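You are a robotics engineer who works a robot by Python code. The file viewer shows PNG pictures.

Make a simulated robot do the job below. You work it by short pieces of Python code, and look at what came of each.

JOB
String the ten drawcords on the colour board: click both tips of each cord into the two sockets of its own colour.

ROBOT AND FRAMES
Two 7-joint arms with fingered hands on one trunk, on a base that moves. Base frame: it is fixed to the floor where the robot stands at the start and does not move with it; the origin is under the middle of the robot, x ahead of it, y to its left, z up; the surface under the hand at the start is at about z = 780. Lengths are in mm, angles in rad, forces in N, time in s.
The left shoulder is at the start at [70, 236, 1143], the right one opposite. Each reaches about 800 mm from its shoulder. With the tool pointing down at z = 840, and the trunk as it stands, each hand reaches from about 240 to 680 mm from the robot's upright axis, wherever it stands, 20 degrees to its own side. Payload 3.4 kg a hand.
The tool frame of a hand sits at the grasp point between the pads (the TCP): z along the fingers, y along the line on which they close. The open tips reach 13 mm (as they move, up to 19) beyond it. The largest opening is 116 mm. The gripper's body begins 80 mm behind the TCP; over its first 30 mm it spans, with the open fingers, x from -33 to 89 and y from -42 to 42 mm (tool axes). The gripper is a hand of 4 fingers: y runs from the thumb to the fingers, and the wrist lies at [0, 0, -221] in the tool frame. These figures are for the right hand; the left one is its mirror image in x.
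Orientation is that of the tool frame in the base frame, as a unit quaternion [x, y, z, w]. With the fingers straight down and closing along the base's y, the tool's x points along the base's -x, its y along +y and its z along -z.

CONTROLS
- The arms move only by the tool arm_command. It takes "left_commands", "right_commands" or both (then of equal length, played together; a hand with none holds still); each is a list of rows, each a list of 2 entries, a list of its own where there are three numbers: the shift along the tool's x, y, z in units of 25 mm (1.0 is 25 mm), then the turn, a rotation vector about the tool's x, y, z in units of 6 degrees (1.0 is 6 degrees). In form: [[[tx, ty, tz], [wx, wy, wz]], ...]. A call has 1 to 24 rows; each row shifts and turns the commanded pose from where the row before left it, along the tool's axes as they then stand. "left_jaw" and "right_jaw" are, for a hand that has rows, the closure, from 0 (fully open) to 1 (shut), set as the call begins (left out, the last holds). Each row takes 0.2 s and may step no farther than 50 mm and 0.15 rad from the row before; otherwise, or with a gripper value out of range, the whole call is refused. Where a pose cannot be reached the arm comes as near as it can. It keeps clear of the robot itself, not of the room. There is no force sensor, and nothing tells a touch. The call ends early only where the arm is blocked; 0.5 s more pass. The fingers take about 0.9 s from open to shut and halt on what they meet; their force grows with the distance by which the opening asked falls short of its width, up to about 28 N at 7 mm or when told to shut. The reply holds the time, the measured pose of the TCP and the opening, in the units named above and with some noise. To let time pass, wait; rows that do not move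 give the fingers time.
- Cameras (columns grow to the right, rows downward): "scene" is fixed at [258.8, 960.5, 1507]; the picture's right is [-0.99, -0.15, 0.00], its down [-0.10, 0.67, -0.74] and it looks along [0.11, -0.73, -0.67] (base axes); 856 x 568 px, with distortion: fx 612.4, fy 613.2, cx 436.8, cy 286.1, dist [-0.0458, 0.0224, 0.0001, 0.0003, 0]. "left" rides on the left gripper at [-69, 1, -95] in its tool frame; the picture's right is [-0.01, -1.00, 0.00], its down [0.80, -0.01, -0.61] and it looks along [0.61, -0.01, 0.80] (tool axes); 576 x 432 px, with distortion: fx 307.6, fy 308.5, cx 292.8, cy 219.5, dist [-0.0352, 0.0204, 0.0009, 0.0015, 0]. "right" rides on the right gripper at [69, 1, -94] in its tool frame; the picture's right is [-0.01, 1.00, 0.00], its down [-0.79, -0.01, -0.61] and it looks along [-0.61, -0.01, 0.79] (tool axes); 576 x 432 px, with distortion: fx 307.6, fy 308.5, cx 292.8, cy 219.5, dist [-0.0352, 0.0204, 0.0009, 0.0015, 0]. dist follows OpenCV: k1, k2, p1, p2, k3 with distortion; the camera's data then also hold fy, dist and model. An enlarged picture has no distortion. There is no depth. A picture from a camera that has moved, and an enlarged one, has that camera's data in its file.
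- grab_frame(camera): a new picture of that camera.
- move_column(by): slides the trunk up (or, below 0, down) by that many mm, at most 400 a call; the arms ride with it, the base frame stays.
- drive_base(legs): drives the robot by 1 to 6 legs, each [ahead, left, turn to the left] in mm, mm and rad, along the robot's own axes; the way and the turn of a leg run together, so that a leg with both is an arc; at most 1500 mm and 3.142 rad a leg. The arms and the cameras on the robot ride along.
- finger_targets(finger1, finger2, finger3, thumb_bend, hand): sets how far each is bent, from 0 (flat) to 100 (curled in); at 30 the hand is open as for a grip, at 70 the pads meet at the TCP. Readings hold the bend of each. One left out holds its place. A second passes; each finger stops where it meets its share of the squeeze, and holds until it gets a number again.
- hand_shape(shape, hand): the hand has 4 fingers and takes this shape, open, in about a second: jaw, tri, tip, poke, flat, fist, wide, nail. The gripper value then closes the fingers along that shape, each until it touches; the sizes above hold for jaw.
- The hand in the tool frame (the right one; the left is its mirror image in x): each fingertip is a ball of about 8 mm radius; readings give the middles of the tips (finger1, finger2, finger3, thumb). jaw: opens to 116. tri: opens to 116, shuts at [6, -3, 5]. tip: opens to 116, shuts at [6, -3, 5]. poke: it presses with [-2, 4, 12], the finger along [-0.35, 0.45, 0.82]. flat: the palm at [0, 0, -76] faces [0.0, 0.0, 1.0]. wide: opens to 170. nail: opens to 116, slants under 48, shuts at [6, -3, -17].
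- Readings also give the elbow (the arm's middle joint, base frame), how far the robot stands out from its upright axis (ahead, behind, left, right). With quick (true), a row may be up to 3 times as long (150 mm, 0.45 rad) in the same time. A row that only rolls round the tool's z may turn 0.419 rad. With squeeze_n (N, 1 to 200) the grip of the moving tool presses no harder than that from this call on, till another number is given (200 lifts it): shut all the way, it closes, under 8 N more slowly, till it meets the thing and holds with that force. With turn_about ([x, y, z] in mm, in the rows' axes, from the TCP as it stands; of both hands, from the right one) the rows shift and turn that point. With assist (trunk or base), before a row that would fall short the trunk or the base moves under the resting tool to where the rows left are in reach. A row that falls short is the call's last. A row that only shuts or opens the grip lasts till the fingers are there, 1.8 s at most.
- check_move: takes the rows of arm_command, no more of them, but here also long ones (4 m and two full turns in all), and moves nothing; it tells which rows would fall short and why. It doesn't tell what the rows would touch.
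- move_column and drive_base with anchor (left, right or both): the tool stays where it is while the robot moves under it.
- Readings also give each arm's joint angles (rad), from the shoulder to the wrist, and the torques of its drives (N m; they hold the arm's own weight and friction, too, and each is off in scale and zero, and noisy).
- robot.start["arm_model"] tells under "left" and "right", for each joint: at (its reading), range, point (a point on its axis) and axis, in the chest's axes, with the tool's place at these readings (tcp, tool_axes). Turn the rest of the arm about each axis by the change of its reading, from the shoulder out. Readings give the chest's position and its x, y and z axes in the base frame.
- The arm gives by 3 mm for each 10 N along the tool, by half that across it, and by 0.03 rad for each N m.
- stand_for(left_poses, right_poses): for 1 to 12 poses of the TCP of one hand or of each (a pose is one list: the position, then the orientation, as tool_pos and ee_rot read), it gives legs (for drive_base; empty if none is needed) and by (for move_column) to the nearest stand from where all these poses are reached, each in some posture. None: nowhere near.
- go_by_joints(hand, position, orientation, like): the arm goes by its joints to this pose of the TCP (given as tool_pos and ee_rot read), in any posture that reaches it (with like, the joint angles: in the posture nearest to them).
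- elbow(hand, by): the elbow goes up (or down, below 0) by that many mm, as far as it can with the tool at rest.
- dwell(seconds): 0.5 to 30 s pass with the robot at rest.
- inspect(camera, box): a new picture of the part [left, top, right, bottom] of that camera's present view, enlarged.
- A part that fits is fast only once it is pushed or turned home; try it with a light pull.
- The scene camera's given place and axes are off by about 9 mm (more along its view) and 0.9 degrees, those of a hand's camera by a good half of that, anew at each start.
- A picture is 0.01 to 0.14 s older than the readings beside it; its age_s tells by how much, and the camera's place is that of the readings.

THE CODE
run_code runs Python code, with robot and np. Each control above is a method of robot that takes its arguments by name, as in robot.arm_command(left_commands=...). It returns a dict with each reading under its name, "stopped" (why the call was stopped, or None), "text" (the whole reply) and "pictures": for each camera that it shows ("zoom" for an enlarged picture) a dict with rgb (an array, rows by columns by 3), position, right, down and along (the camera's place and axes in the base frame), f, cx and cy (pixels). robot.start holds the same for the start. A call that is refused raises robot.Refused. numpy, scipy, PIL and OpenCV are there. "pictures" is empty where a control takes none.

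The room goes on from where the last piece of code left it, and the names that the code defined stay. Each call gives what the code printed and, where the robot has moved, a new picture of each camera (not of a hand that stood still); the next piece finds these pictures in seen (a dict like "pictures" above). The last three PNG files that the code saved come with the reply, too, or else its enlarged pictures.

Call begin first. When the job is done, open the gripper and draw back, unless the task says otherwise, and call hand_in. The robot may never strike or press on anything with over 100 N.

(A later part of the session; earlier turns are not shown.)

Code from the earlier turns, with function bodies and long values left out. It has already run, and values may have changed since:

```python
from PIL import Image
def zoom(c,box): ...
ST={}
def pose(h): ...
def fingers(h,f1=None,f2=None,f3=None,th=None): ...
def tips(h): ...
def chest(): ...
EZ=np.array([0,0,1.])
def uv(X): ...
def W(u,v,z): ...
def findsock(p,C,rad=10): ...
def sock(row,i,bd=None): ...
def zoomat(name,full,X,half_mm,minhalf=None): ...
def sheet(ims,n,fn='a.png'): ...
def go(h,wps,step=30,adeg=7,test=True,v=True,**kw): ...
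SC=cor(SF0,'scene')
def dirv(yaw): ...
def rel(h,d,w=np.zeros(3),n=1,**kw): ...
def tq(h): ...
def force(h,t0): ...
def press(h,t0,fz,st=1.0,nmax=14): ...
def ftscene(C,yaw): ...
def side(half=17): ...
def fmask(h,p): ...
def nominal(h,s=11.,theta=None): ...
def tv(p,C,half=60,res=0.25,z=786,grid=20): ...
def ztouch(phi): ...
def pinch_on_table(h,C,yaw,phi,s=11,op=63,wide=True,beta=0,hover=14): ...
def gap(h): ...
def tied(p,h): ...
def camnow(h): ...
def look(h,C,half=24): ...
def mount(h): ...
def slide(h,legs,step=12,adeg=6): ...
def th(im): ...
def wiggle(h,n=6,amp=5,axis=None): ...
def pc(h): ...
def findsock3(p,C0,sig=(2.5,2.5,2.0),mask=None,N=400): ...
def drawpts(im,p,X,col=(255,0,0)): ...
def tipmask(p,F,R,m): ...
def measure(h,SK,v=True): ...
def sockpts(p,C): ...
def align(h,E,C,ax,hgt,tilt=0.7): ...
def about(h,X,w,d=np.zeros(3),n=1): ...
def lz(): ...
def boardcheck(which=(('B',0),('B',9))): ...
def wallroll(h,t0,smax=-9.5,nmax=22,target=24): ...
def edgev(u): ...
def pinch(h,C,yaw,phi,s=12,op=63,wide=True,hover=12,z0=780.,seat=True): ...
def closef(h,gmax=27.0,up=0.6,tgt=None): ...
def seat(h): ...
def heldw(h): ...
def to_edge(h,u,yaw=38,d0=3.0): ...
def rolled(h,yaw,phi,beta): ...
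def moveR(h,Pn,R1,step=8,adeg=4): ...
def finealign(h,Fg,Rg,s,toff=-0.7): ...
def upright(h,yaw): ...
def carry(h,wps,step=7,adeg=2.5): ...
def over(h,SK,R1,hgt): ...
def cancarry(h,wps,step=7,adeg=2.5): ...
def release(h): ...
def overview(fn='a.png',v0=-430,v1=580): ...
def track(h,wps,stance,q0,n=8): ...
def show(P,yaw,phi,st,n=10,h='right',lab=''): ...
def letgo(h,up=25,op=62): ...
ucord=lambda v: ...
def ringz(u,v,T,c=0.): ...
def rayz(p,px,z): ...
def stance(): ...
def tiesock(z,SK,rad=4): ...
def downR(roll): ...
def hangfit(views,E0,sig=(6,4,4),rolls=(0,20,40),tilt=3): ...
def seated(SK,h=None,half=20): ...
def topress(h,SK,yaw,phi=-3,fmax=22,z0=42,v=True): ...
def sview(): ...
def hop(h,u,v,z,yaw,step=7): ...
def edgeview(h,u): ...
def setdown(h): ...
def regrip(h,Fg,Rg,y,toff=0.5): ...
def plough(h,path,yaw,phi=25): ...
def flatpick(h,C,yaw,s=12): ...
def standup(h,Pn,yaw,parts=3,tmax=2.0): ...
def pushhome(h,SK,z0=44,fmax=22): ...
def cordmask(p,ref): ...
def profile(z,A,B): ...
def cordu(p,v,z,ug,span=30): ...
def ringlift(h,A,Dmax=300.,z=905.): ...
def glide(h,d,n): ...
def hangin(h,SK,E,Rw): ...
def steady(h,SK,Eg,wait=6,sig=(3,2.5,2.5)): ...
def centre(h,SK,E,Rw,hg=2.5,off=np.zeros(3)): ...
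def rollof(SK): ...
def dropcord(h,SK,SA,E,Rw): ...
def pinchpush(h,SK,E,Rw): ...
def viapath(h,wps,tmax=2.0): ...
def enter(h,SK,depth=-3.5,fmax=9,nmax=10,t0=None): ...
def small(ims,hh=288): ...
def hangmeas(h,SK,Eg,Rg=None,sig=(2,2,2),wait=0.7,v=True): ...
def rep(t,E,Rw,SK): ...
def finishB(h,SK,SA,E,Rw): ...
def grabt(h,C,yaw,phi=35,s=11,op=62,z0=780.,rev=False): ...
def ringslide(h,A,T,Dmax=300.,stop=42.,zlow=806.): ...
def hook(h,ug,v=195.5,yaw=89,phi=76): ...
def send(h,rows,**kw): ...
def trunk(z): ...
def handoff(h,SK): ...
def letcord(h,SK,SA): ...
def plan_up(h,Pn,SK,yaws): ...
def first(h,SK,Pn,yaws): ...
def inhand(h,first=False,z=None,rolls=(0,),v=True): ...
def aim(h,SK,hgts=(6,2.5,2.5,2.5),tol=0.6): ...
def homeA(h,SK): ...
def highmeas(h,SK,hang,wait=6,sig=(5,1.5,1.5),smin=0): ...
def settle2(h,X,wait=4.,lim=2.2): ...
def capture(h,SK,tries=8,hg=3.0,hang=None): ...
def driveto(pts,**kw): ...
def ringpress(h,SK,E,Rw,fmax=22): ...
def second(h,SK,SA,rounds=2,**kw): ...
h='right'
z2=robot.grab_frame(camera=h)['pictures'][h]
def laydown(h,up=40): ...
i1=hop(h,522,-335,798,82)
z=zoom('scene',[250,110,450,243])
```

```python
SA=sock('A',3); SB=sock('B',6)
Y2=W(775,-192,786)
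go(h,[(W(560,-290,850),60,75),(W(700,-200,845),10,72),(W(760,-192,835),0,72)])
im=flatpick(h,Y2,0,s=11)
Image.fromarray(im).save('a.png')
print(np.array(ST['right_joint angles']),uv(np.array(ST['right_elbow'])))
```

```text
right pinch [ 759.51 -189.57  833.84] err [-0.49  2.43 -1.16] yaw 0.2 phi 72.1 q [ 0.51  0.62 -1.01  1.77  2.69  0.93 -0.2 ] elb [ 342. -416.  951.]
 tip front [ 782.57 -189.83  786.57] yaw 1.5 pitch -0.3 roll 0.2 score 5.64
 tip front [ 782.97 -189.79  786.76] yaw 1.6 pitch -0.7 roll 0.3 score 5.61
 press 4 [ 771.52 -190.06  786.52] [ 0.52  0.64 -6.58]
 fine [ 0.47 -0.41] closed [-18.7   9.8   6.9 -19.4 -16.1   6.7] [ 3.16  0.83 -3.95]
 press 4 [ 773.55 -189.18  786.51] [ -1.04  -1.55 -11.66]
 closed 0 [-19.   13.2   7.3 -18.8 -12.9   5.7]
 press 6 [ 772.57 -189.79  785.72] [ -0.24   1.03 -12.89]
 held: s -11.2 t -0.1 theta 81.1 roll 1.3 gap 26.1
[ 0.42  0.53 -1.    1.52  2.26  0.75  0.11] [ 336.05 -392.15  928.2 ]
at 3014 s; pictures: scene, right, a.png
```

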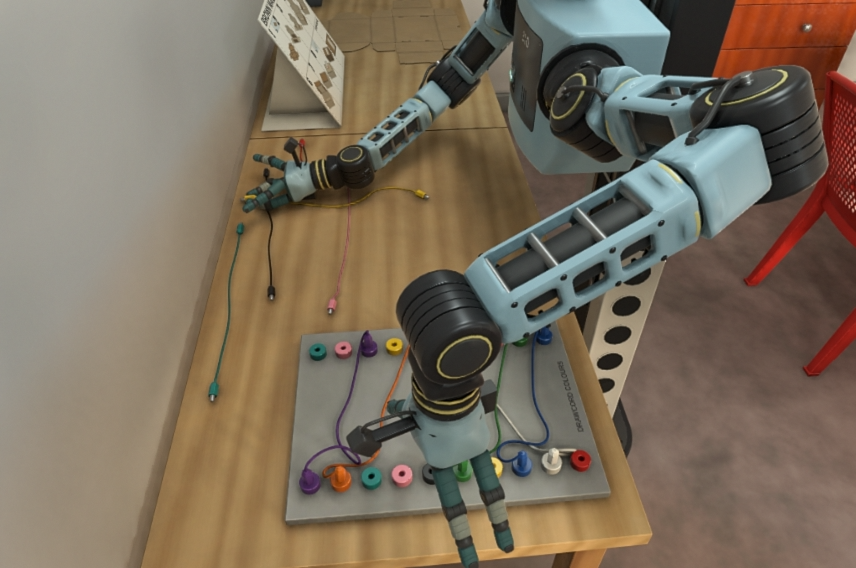

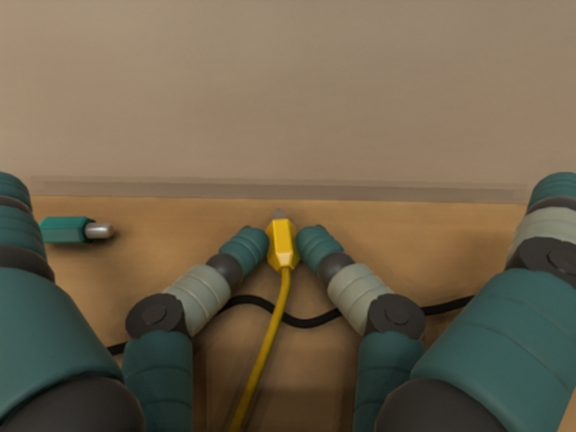

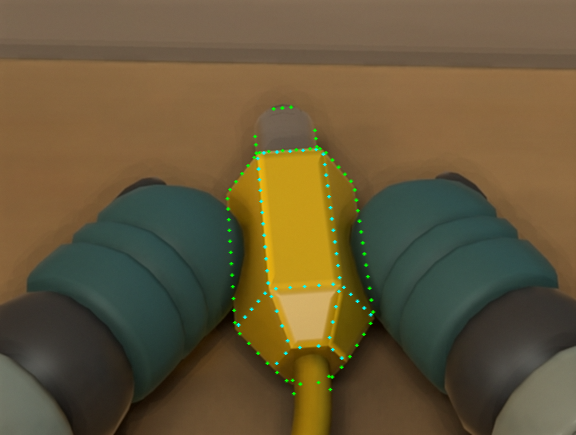

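```python
i1=hop(h,768,-185,812,3)
i2=hop(h,715,-110,815,32)
i3=hop(h,620,-30,812,58)
sheet(small([i1,i2,i3]),3)
print(np.array(ST['right_joint angles']),uv(np.array(ST['right_elbow'])))
```

```text
at [ 764.45 -184.06  813.11] q [ 0.43  0.51 -1.01  1.62  2.34  0.91  0.01] gap 26.3
 held: s -11.6 t 0.2 theta 80.7 roll 1.9 gap 26.3
 at [ 710.97 -111.05  814.7 ] q [ 0.42  0.69 -1.09  1.78  2.32  0.5   0.04] gap 26.3
 held: s -12.4 t 1.2 theta 79.8 roll 2.7 gap 26.3
 at [616.88 -30.38 813.01] q [ 0.37  0.74 -1.13  1.88  2.15  0.13  0.1 ] gap 26.3
 held: s -12.1 t 1.0 theta 79.7 roll 2.9 gap 26.3
[ 0.37  0.74 -1.13  1.88  2.15  0.13  0.1 ] [ 308.03 -440.95  949.2 ]
at 3023 s; pictures: scene, right, a.png
```

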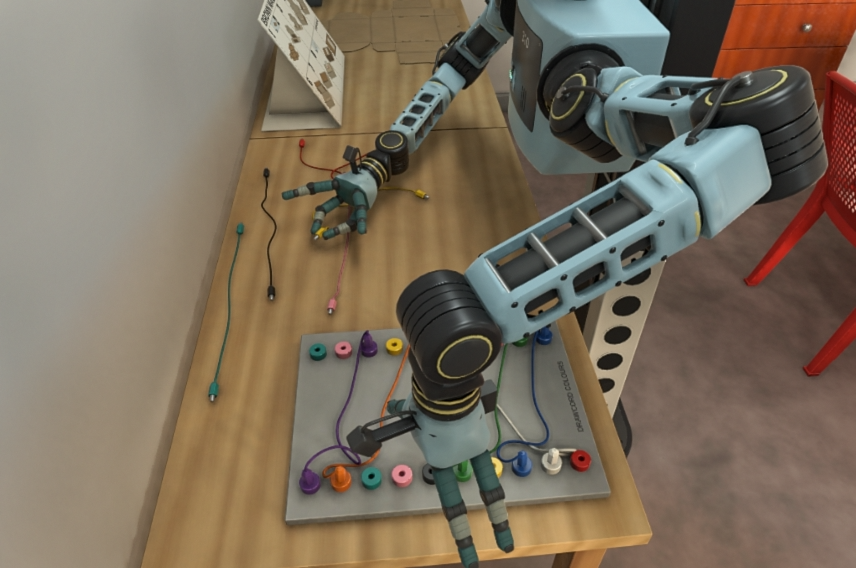

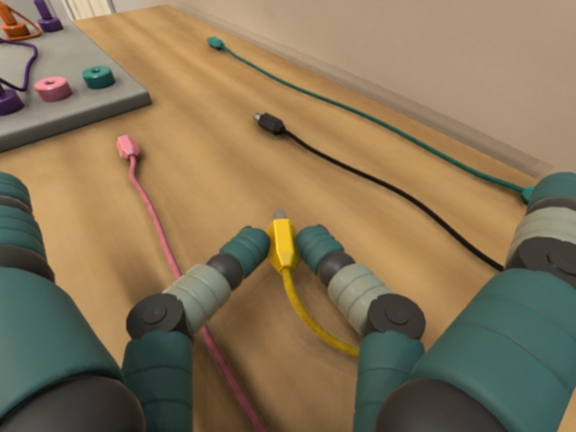

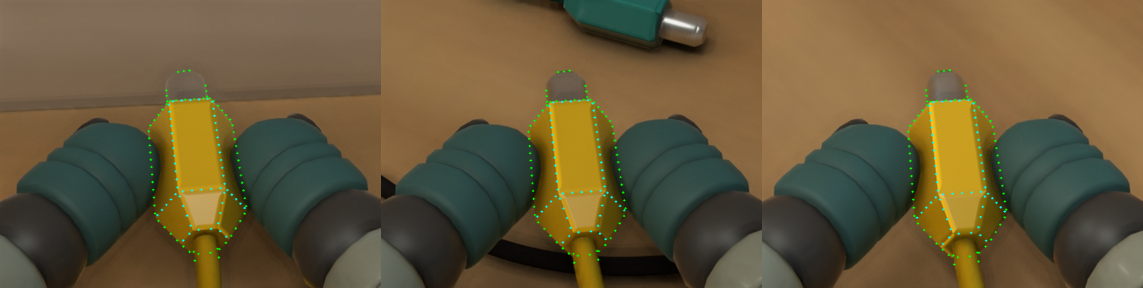

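```python
i1=hop(h,525,50,806,72)
i2=hop(h,505,140,798,78)
sheet(small([i1,i2]),3)
print(np.array(ST['right_joint angles']),uv(np.array(ST['right_elbow'])))
```

```text
at [520.73  46.28 806.4 ] q [ 0.42  0.68 -1.34  1.94  2.11  0.11  0.05] gap 26.3
 held: s -12.3 t 1.2 theta 79.9 roll 3.0 gap 26.3
 at [502.8  137.96 800.8 ] q [ 0.61  0.41 -1.55  1.76  2.21  0.17  0.02] gap 26.3
 held: s -12.1 t 1.0 theta 79.9 roll 2.8 gap 26.3
[ 0.61  0.41 -1.55  1.76  2.21  0.17  0.02] [ 370.02 -362.12  934.3 ]
at 3031 s; pictures: scene, right, a.png
```

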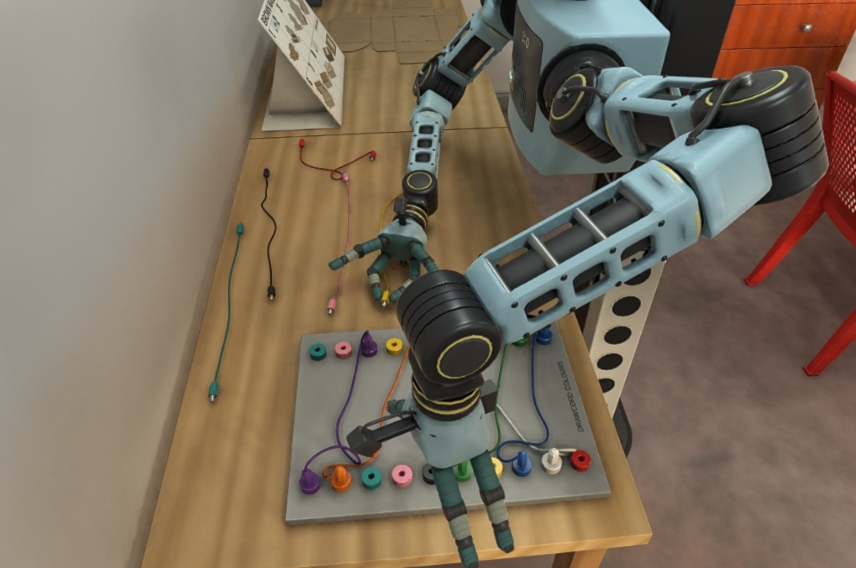

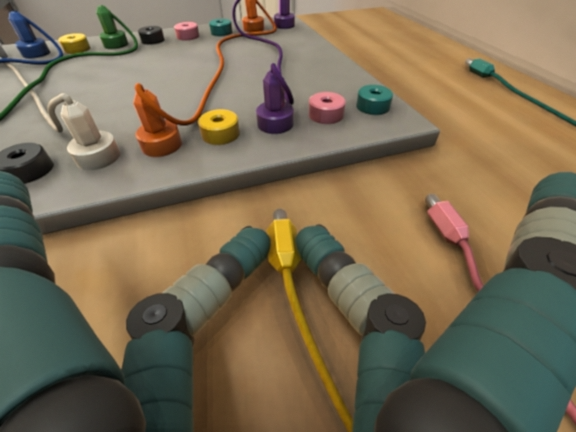

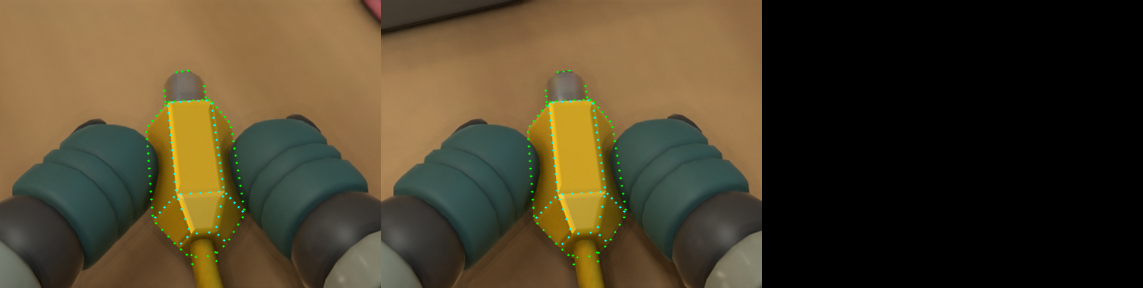

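```python
laydown(h,up=45)
C=W(504,141,786)
driveto([(0,100),(0,255)])
print(chest()[0])
go(h,[(W(500,122,835),78,70)])
im=flatpick(h,C,78,s=11)
Image.fromarray(im).save('a.png')
print(np.array(ST['right_joint angles']),uv(np.array(ST['right_elbow'])))
```

```text
press 5 [504.26 136.59 786.71] [-0.3   1.91 -5.02]
 base 1 103 -0 pinch [351.17 280.36 900.21] q [ 1.03  0.46 -1.75  2.05  2.66  0.42 -0.08]
 base 0 256 -1 pinch [353.12 429.23 900.21] q [ 1.03  0.46 -1.75  2.05  2.66  0.43 -0.08]
[ -60.6  248.9 1149.4]
right pinch [500.32 122.93 835.01] err [0.32 0.93 0.01] yaw 78.1 phi 69.9 q [ 0.74  0.98 -1.14  1.54  2.5  -0.81 -0.08] elb [ 192. -199. 1031.]
 tip front [505.79 146.75 787.54] yaw 77.2 pitch -1.2 roll -0.1 score 5.97
 tip front [505.35 146.14 787.17] yaw 77.2 pitch -1.5 roll -0.0 score 5.83
 press 5 [502.69 136.94 786.5 ] [ 0.51  1.65 -7.82]
 fine [-0.88 -0.63] closed [-19.1  15.7   7.  -18.8 -14.8   6.1] [ 0.55  0.98 -3.11]
 press 3 [502.7  136.01 785.7 ] [  0.94   3.28 -11.26]
 closed 0 [-18.1  12.8   7.3 -19.1 -12.5   6.7]
 press 4 [502.97 135.81 785.71] [ 1.04  2.25 -8.39]
 held: s -10.6 t -0.2 theta 80.0 roll -0.4 gap 26.3
[ 0.47  0.75 -0.85  1.28  2.49 -0.98 -0.29] [ 182.22 -153.57  968.6 ]
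at 3058 s; pictures: scene, right, left, a.png
```

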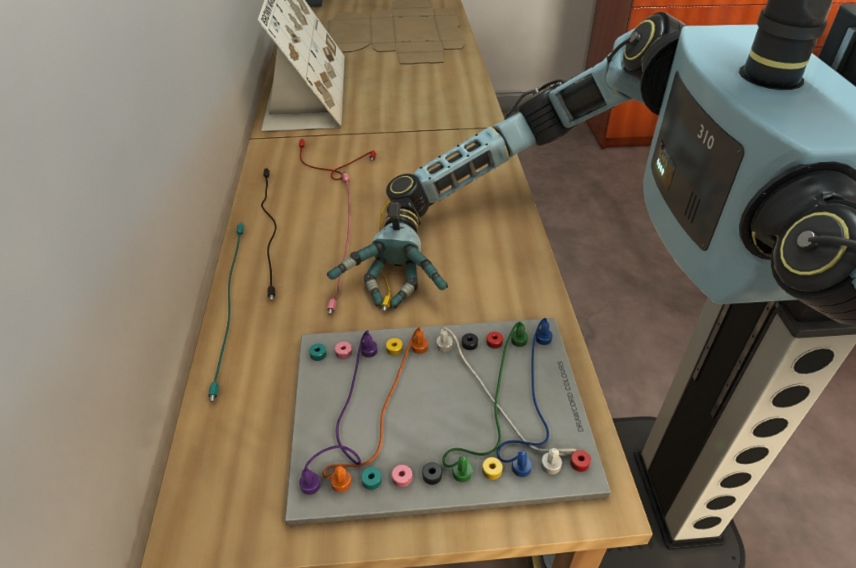

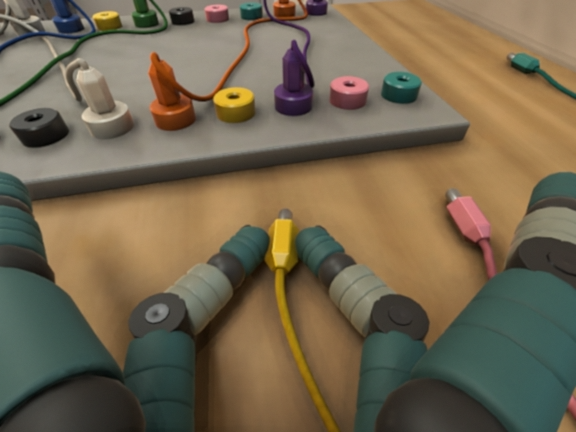

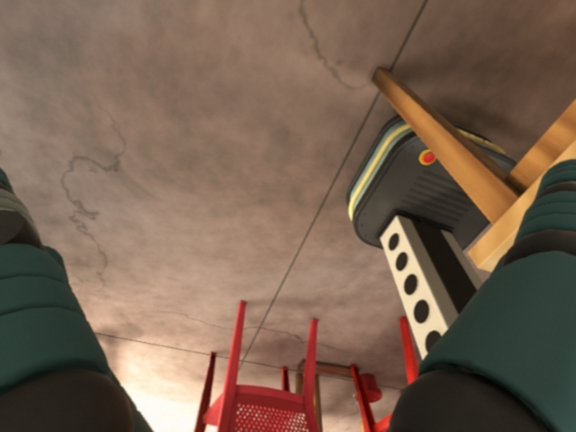

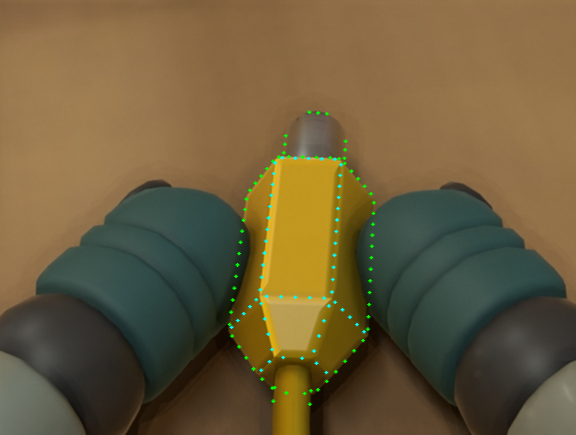

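```python
first(h,SA,W(500,122,814),(45,135,165))
```

```text
way [(45, 20)] 45
 at [500.14 121.41 813.55] q [ 1.18  0.78 -1.45  1.78  1.19 -1.14  1.8 ] gap 26.4
 held: s -11.1 t 0.2 theta 79.7 roll -2.0 gap 26.4
 at [499.24 121.6  814.39] q [ 1.32  0.35 -1.54  1.2   1.42 -1.6   1.63] gap 26.4
 held: s -11.6 t 1.0 theta 79.6 roll -3.5 gap 26.4
 at [494.57 250.24 840.65] q [ 1.34 -0.06 -1.5   0.86  1.41 -1.66  1.7 ] gap 26.4
 pin-hole [ 0.21  1.49 12.05] axis [-0.05 -0.03] t -0.3 s -10.4 gap 26.4
 pin-hole [-0.61 -0.38  6.92] axis [-0.03 -0.01] t -0.6 s -10.2 gap 26.4
 pin-hole [0.34 0.28 2.21] axis [-0.01 -0.  ] t -0.5 s -10.2 gap 26.4
 pin-hole [0.34 0.26 2.19] axis [-0.01 -0.   -1.  ] fz 0.0 t -0.5 s -10.3 roll -3 gap 26.4
 pin-hole [ 0.48 -0.04  0.69] axis [-0.01 -0.01 -1.  ] fz -1.7 t -0.4 s -10.3 roll -3 gap 26.4
 pin-hole [-0.11 -0.11  0.44] axis [ 0.    0.01 -1.  ] fz -1.9 t -0.8 s -10.0 roll -4 gap 26.4
 pin-hole [-0.24 -0.33 -1.37] axis [-0.01  0.   -1.  ] fz -3.3 t 0.0 s -10.3 roll -4 gap 26.4
 pin-hole [-0.27 -0.38 -2.19] axis [ 0.01  0.01 -1.  ] fz -4.1 t 0.5 s -10.6 roll -4 gap 26.4
 pin-hole [-0.28 -0.31 -2.73] axis [ 0.01  0.   -1.  ] fz -4.8 t 0.2 s -10.1 roll -4 gap 26.4
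 pin-hole [-0.25 -0.24 -2.68] axis [ 0.  0. -1.] fz -5.2 t 0.1 s -10.0 roll -4 gap 26.4
 pin-hole [ 0.64  0.48 -3.2 ] axis [ 0.03  0.01 -1.  ] fz -6.2 t -0.8 s -9.0 roll -5 gap 26.4
 pin-hole [ 0.82  0.36 -3.54] axis [ 0.06  0.02 -1.  ] fz -6.1 t -0.5 s -8.2 roll -6 gap 26.4
at 3081 s; pictures: scene, right, a.png
```

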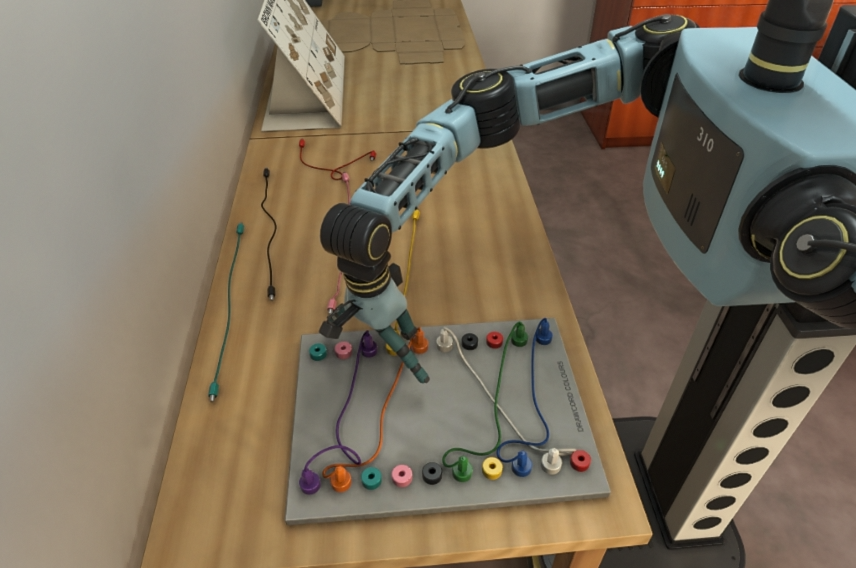

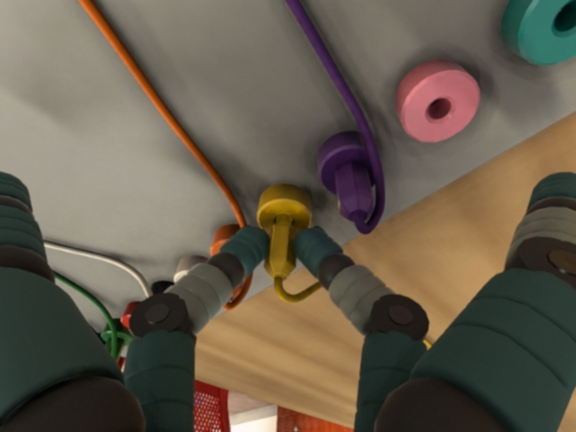

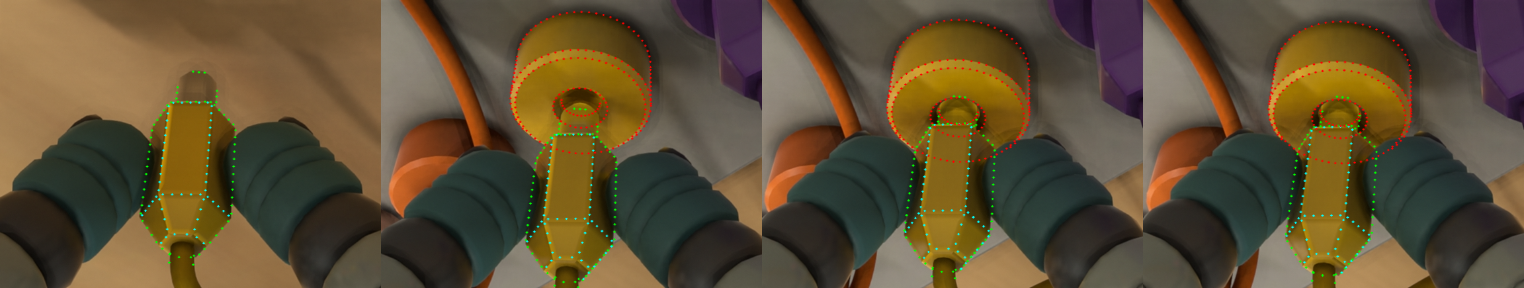

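```python
ims=homeA(h,SA); sheet(ims,2)
overview('b.png')
```

```text
press 40.2/1 37.5/1 34.5/1 34.1/3 34.2/9 33.8/14 33.5/18 33.5/18 33.2/23 gap 9.6
 shoulder-socket [-0.21  0.03  0.52] axis [-0.03  0.01 -1.  ] sc 2.90
at 3096 s; pictures: scene, right, a.png, b.png
```

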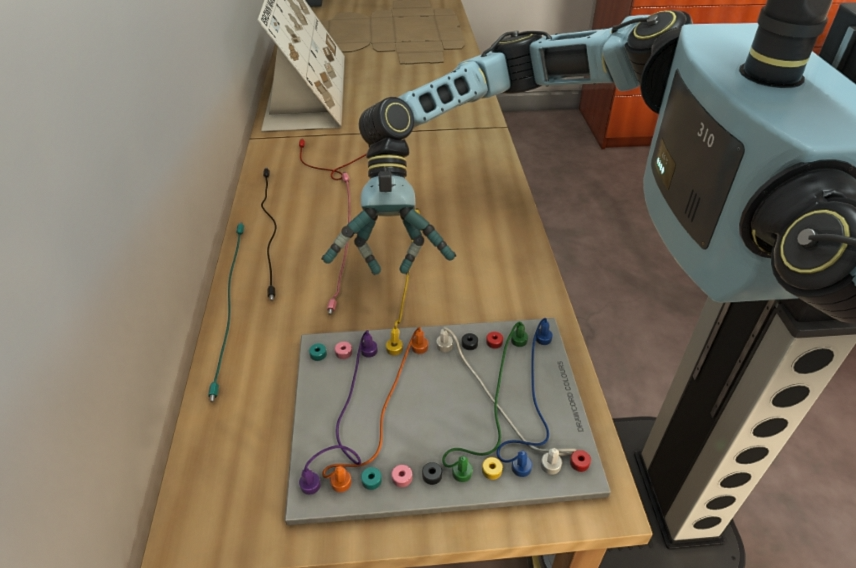

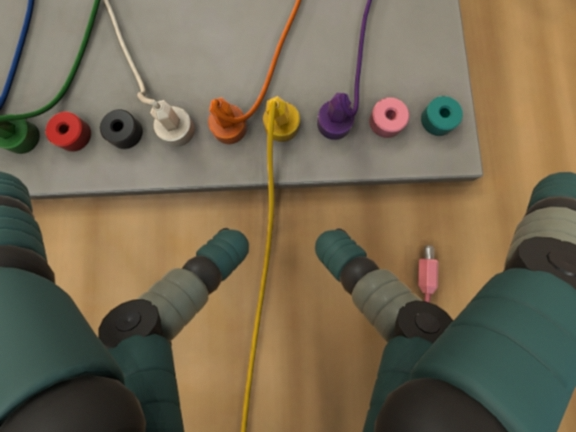

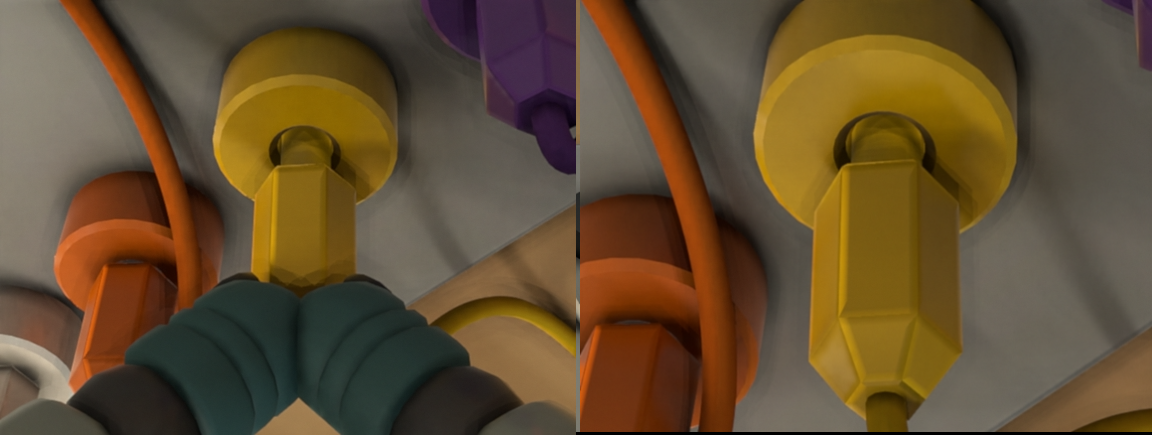

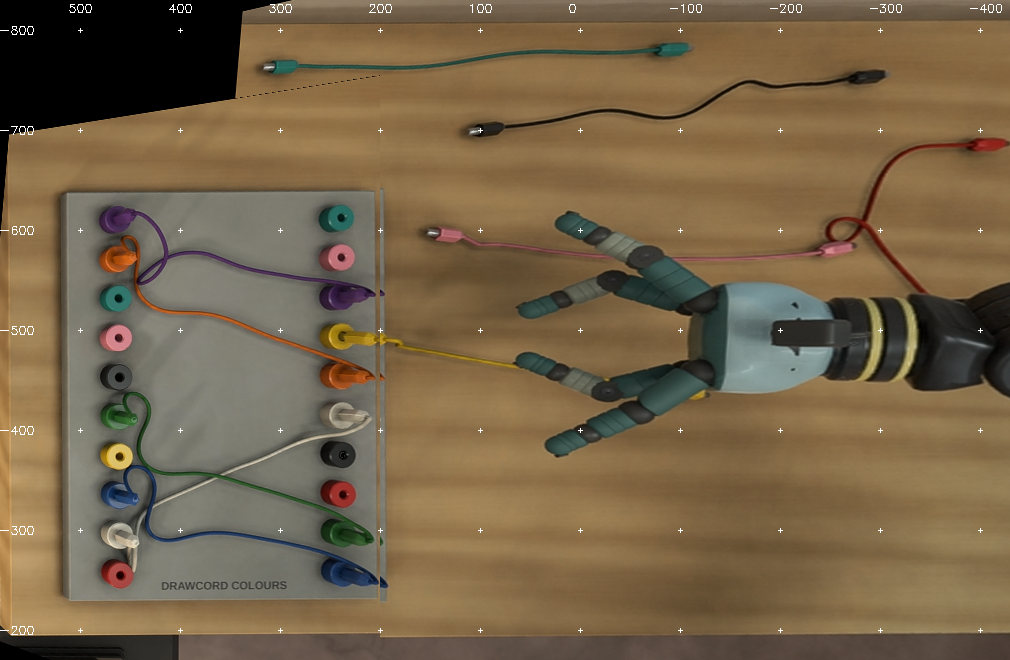

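```python
go(h,[(SA+W(0,-20,90),45,0)],v=False)
log,im=topress(h,SA,45,phi=0,fmax=31,z0=40)
fingers(h,f2=60,f3=60); rel(h,10*EZ)
d1,i2=seated(SA,h); sheet([im,i2],2)
```

```text
35.4/1 35.3/1 34.8/4 35.0/5 34.1/10 34.3/13 34.3/16 35.1/19 35.1/18 33.0/23 33.2/27 33.0/28 33.0/30 33.0/28 32.3/33 gap 11.3
 shoulder-socket [-0.35  0.02  7.66] axis [-0.01  0.04 -1.  ] sc 2.86
at 3114 s; pictures: scene, right
```

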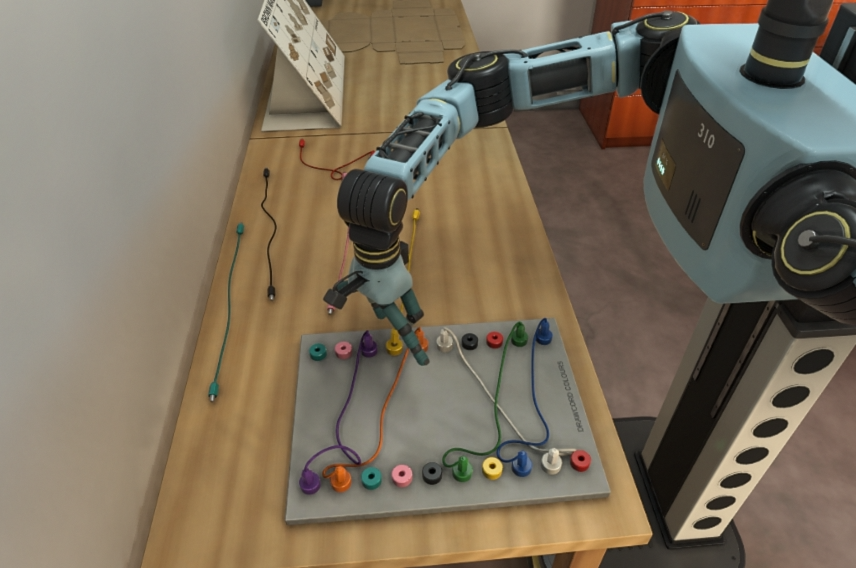

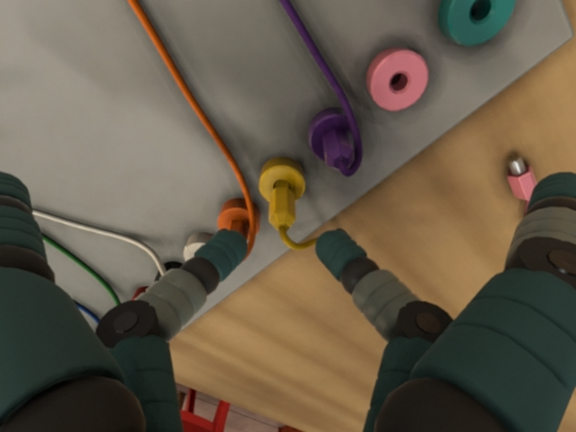

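```python
sheet(small([im])+small([i2[:,-576:]]),2,'a.png')
z1=look(h,SA+10*EZ,18); z2=zoomat('scene',SC,SA+10*EZ,30)
sheet([z1['rgb'],z2['rgb']],2,'b.png')
z3=zoom('scene',[295,315,435,375]);z4=zoom('scene',[425,310,565,370])
sheet([z3['rgb'],z4['rgb']],2,'c.png')
```

```text
at 3114 s; pictures: a.png, b.png, c.png
```

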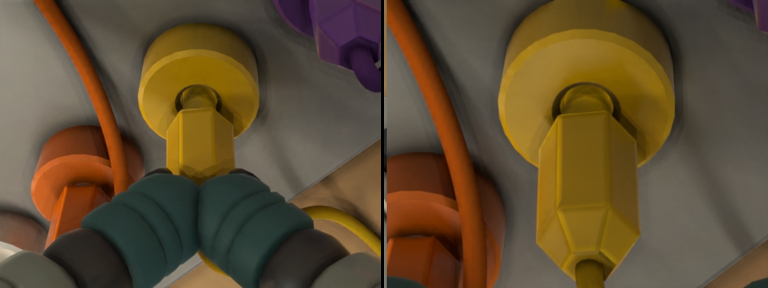

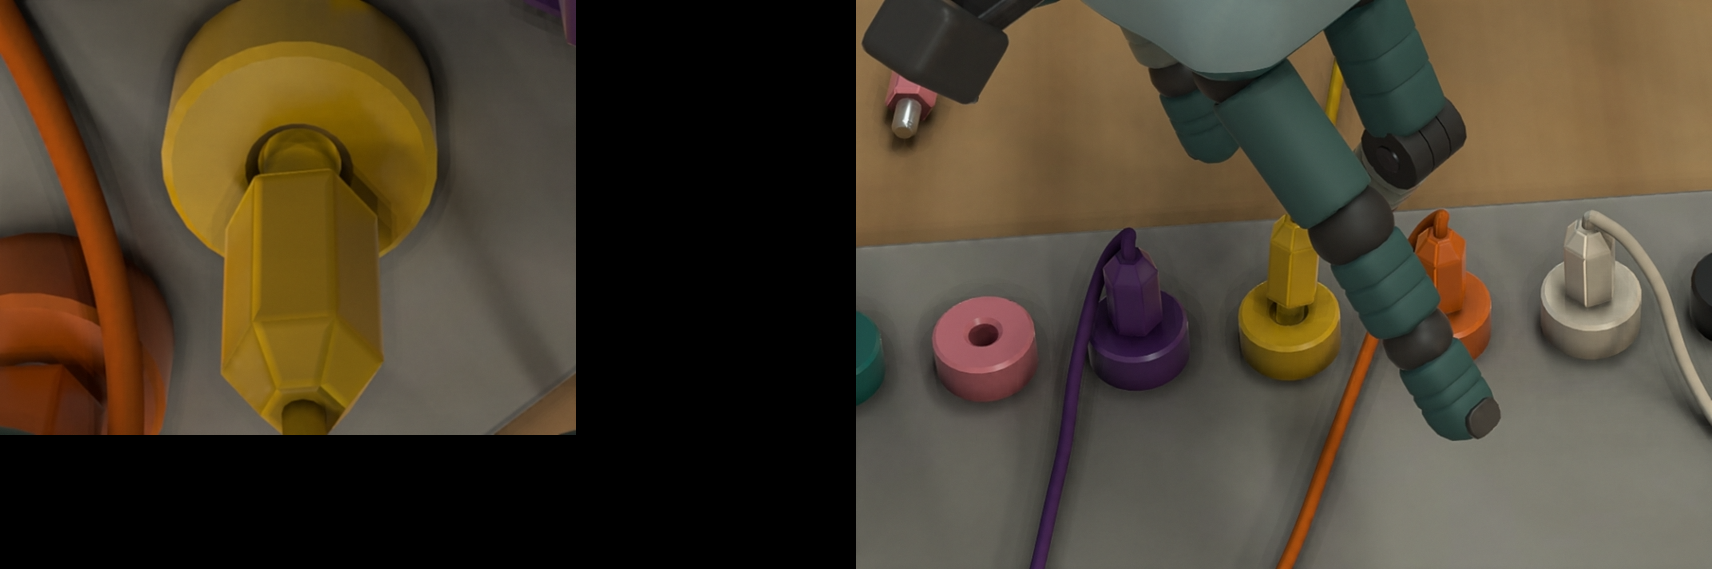

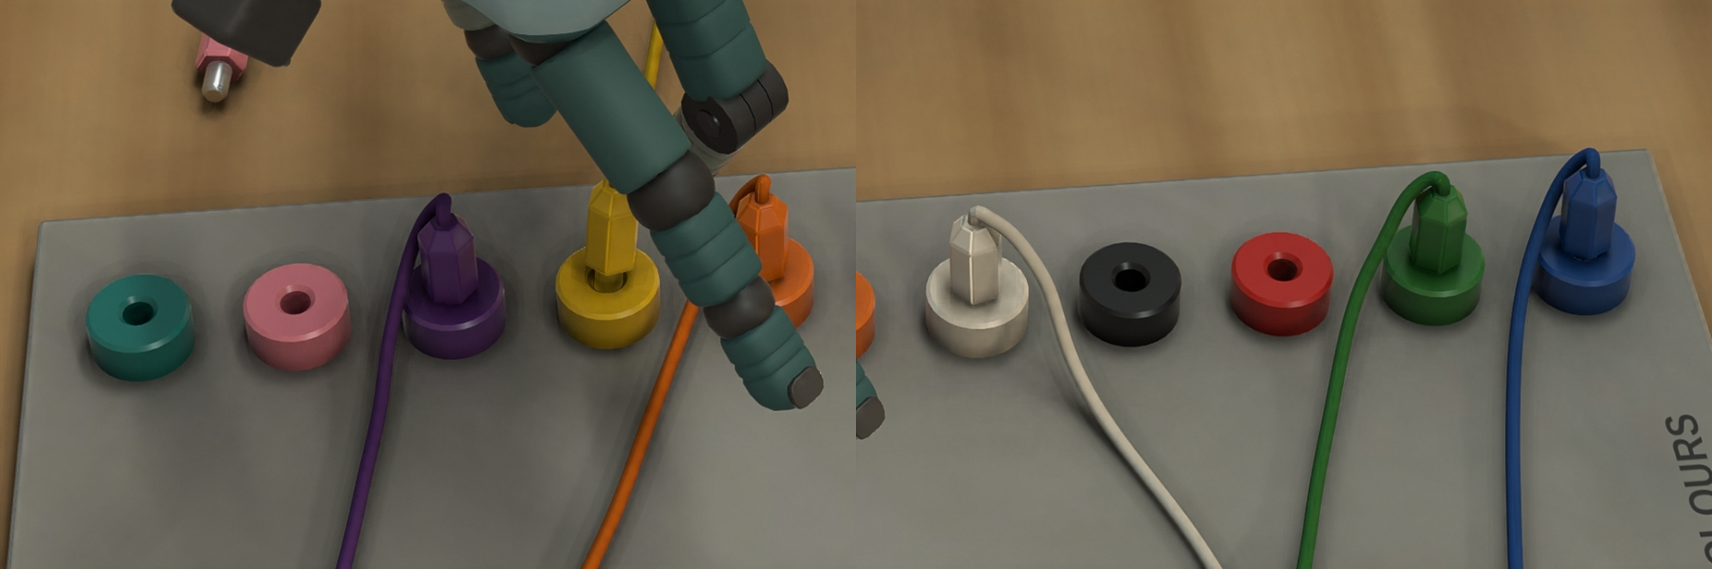

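```python
fingers(h,f2=74,f3=74)
P,R=pose(h); z=look(h,SA+12*EZ,30); C,sc=findsock(z,SA,4); print('sock fit',uv(C-SA),sc, 'tips',tips(h))
rel(h,C+44*EZ-(P+R@pc(h)),n=3); t0=tq(h); ims=[]
for k in range(7):
    rel(h,-1.5*EZ); f=force(h,t0); P,R=pose(h); print(uv(P+R@pc(h)-SA),uv(f),gap(h))
    if k in (1,3,5): ims.append(look(h,SA+20*EZ,30)['rgb'])
    if -f[2]>6: break
z2=zoomat('scene',SC,SA+20*EZ,30)
sheet(ims,3,'a.png'); Image.fromarray(z2['rgb']).save('b.png')
```

```text
sock fit [ 0.07 -0.78  0.  ] 18.52416 tips [[ 19.1  92.2 -12.1]
 [-18.9   6.9   2.4]
 [-18.7  -5.3   1.6]
 [ 19.5 -91.5 -11. ]]
[ 0.78 -1.66 42.21] [ 0.55  0.57 -0.35] 12.2
[ 0.78 -1.66 42.01] [ 0.91  0.31 -0.7 ] 12.2
[ 0.1  -1.49 38.81] [ 0.97  0.49 -0.52] 12.2
[ 0.23 -1.42 37.41] [ 0.69  0.55 -0.9 ] 12.2
[-0.96 -1.22 36.01] [ 0.37  0.58 -1.33] 12.2
[-1.46 -2.4  35.66] [-0.2  -0.47 -3.4 ] 10.5
[-2.32 -1.79 35.51] [ 0.68  0.93 -5.88] 10.0
at 3120 s; pictures: scene, right, a.png, b.png
```

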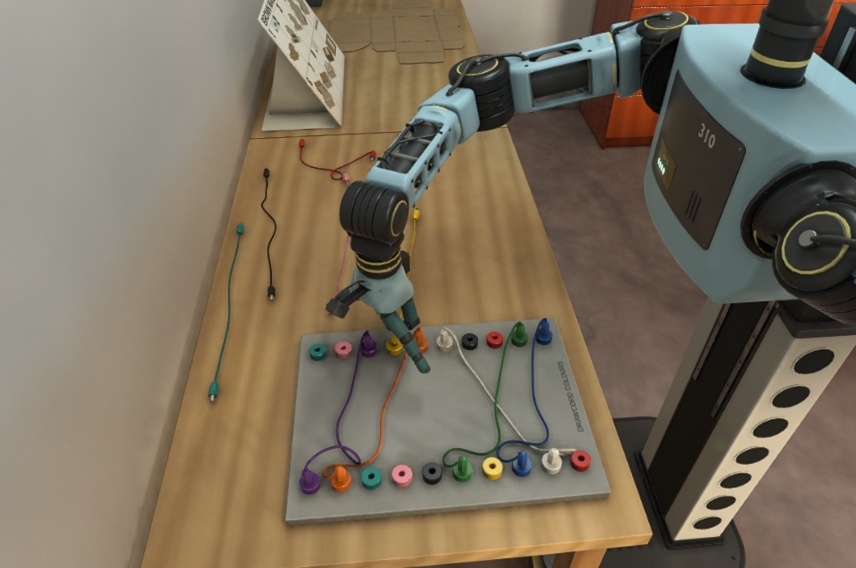

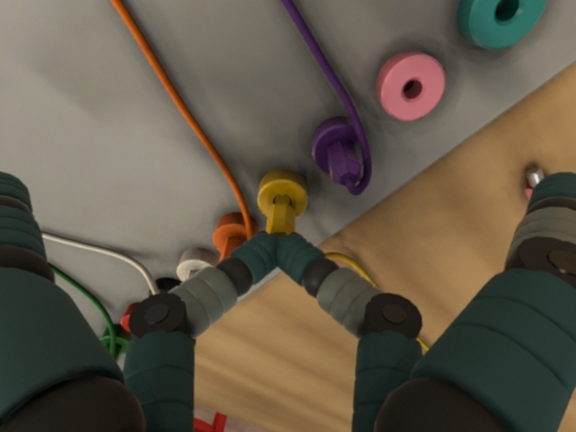

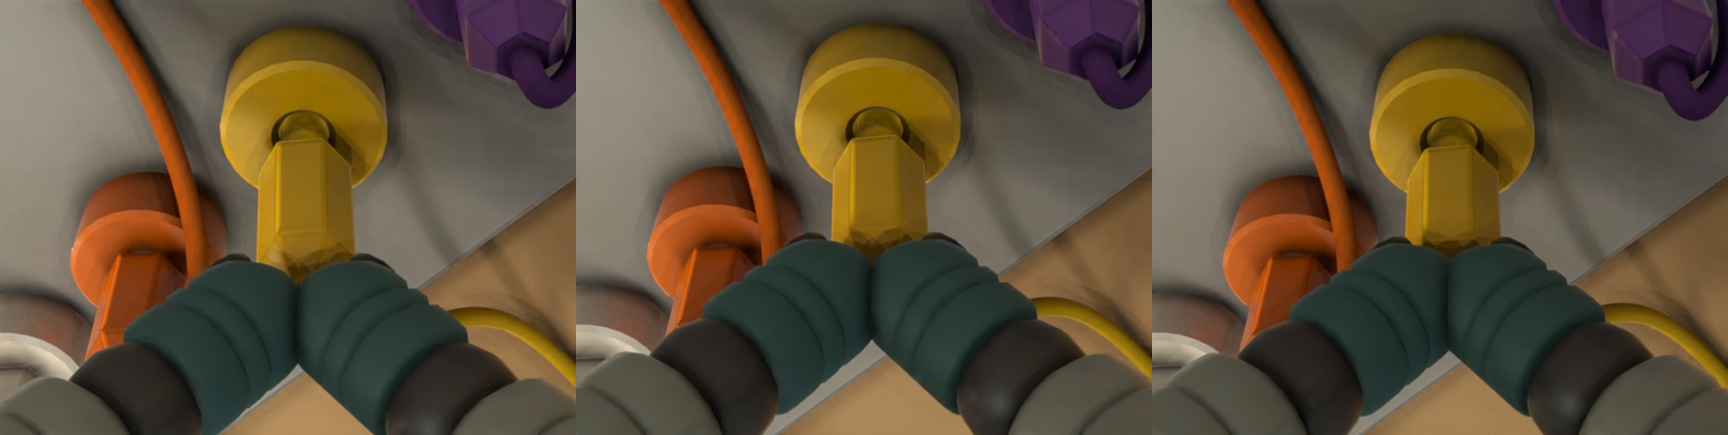

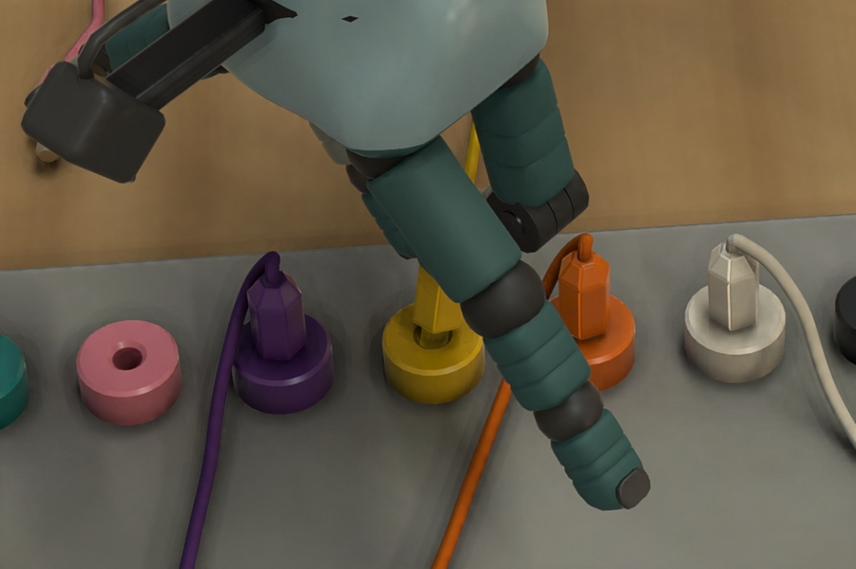

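```python
def servopress(h,C,fmax=30,off=np.zeros(3),n=24,t0=None,zstop=27):
    t0=tq(h) if t0 is None else t0; log=[]; ims=[]
    for k in range(n):
        P,R=pose(h); e=P+R@pc(h)-C-off; f=force(h,t0)
        log.append((*uv(P+R@pc(h)-C),*f,gap(h)))
        if -f[2]>fmax or e[2]<zstop: break
        d=-0.6*e; d[2]=-1.3; d[:2]=np.clip(d[:2],-1.2,1.2)
        rel(h,d)
    print(np.array(log).round(1))
    return log
rel(h,8*EZ,n=2); P,R=pose(h); rel(h,C+40*EZ-(P+R@pc(h)),n=2); rel(h,-1*EZ)
log=servopress(h,C,fmax=28)
i1=look(h,SA+14*EZ,28)['rgb']; z2=zoomat('scene',SC,SA+20*EZ,30)
sheet([i1,z2['rgb']],2)
rel(h,10*EZ,n=3)
```

```text
[[ -0.3   1.4  39.4   0.    0.    0.    9. ]
 [ -0.1   0.7  37.7  -1.1  -1.6   1.5   8.5]
 [  1.5  -0.7  37.4  -1.2  -2.1   1.9   8.5]
 [ -0.   -0.6  35.9  -1.3  -0.4  -1.8   9.6]
 [  0.   -0.7  36.1  -1.1  -0.1  -3.3  10.2]
 [ -0.   -0.5  35.7  -1.8   0.3  -4.2  11.4]
 [ -2.7   2.7  34.1  -0.8  -0.6  -7.8   8.5]
 [ -1.2   1.2  35.9  -0.2  -1.  -10.3   9.7]
 [ -1.1   1.   35.9   0.5  -1.7 -12.7   9.7]
 [  0.9  -1.8  33.4   0.9  -2.3 -16.6  10.2]
 [  0.6  -1.8  33.3  -1.5  -0.7 -20.1  10. ]
 [ -0.4   0.1  33.4  -0.3   0.3 -18.7   9.9]
 [ -0.5   0.1  33.1   0.4   1.  -20.7   9.9]
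 [ -0.5   0.2  33.2  -0.2   2.6 -23.2   9.9]
 [ -0.3   0.2  33.1   0.4   1.9 -27.3   9.9]
 [ -0.2   0.1  33.    1.3   2.  -29.8   9.9]]
at 3132 s; pictures: scene, a.png
```

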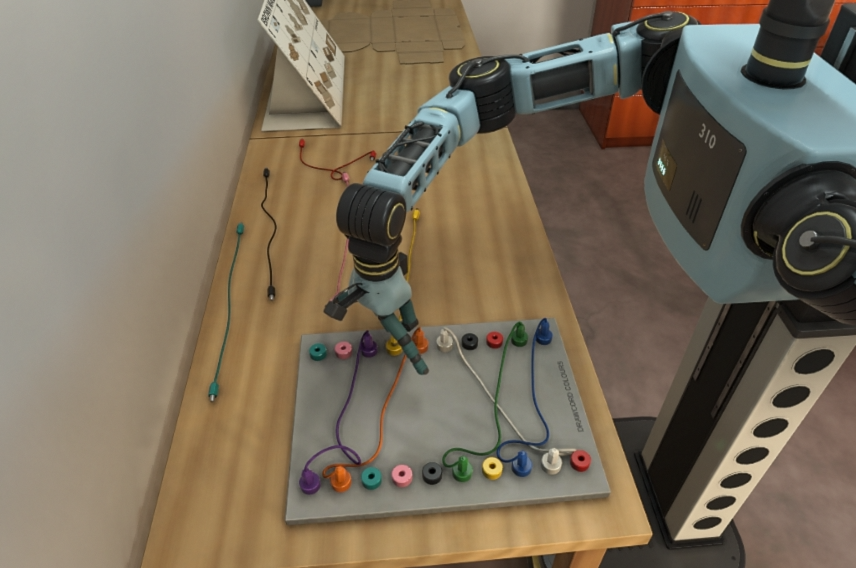

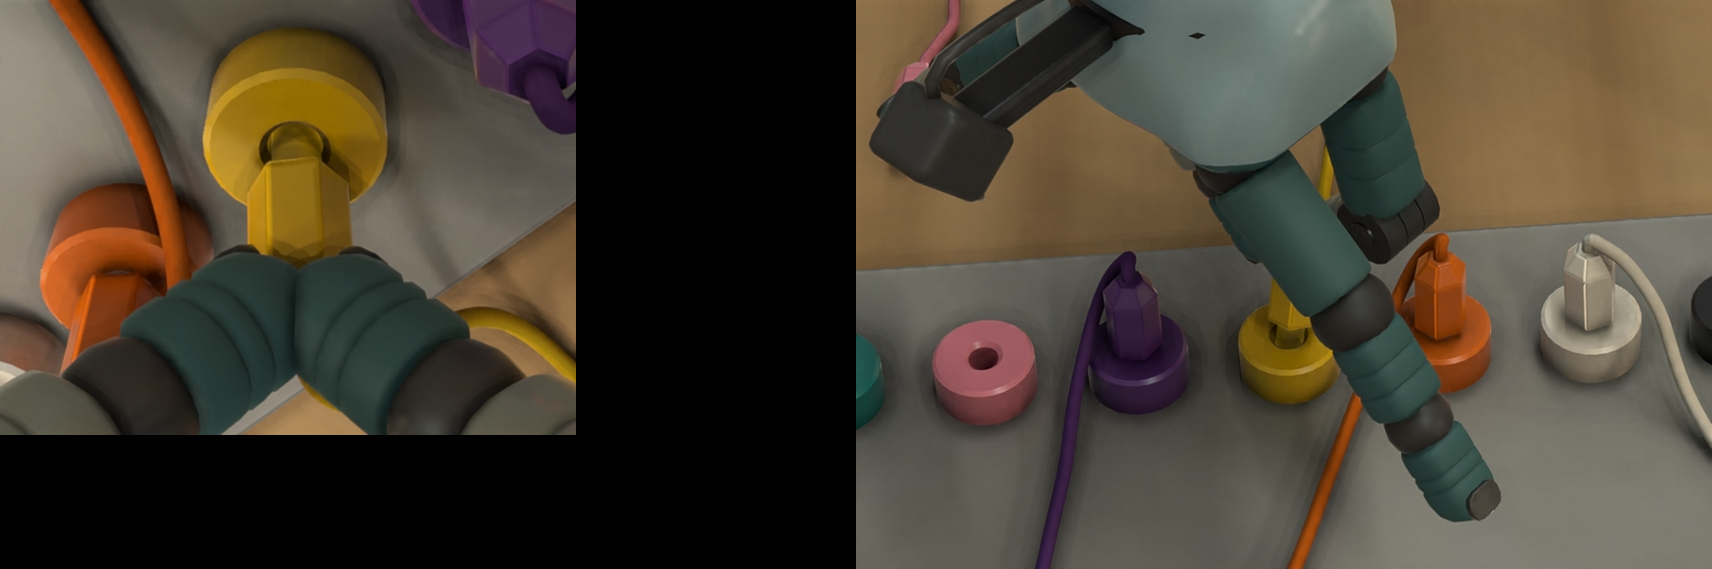

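```python
def servopress(h,C,fmax=30,off=np.zeros(3),n=24,t0=None,zstop=27,g=0.3,pics=(8,16)):
    t0=tq(h) if t0 is None else t0; log=[]; ims=[]; pics=list(pics)
    for k in range(n):
        P,R=pose(h); e=P+R@pc(h)-C-off; f=force(h,t0)
        log.append((*uv(P+R@pc(h)-C),*f,gap(h)))
        if pics and -f[2]>pics[0]: pics.pop(0); ims.append(look(h,C+14*EZ,28)['rgb'])
        if -f[2]>fmax or e[2]<zstop: break
        d=-g*e; d[2]=-1.3; d[:2]=np.clip(d[:2],-0.8,0.8)
        rel(h,d)
    print(np.array(log).round(1)); ims.append(look(h,C+14*EZ,28)['rgb'])
    return log,ims
off=-3.5*dirv(45)
rel(h,8*EZ,n=2); P,R=pose(h); rel(h,C+off+42*EZ-(P+R@pc(h)),n=2); rel(h,-2*EZ)
log,ims=servopress(h,C,fmax=26,off=off)
sheet(ims,3)
rel(h,14*EZ,n=3)
```

```text
[[ -1.3  -2.1  40.    0.    0.    0.   10.3]
 [ -1.5  -1.4  39.1   0.    0.   -0.8  10.3]
 [ -1.2  -2.   37.6  -0.    0.2  -1.9  10.3]
 [ -2.3  -2.8  36.6  -0.5  -0.3  -2.3   9.5]
 [ -2.2  -2.6  36.5  -0.6  -0.6  -2.9   9.5]
 [ -2.7  -1.5  36.3  -0.6   0.4  -6.3   9.9]
 [ -2.6  -1.8  36.1  -0.3   0.7  -8.8  10.5]
 [ -4.1  -0.5  35.9  -1.4   1.  -11.1   8.7]
 [ -3.9  -2.1  34.8  -0.6  -1.3 -12.6   9.5]
 [ -2.7  -1.6  36.5   0.7   1.1 -16.    8.8]
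 [ -2.7  -2.   36.2   0.4  -0.2 -18.2   8.8]
 [ -3.   -3.2  36.    0.8   1.7 -21.3   8.8]
 [ -1.7  -4.5  33.8   1.1   0.9 -23.5  11. ]
 [ -1.8  -4.5  33.6   0.3   0.7 -25.5  11. ]
 [ -2.2  -3.5  33.2   1.8   0.8 -22.9  11.9]
 [ -2.2  -3.5  32.9   2.5   2.2 -26.2  11.9]]
at 3143 s; pictures: scene, a.png
```

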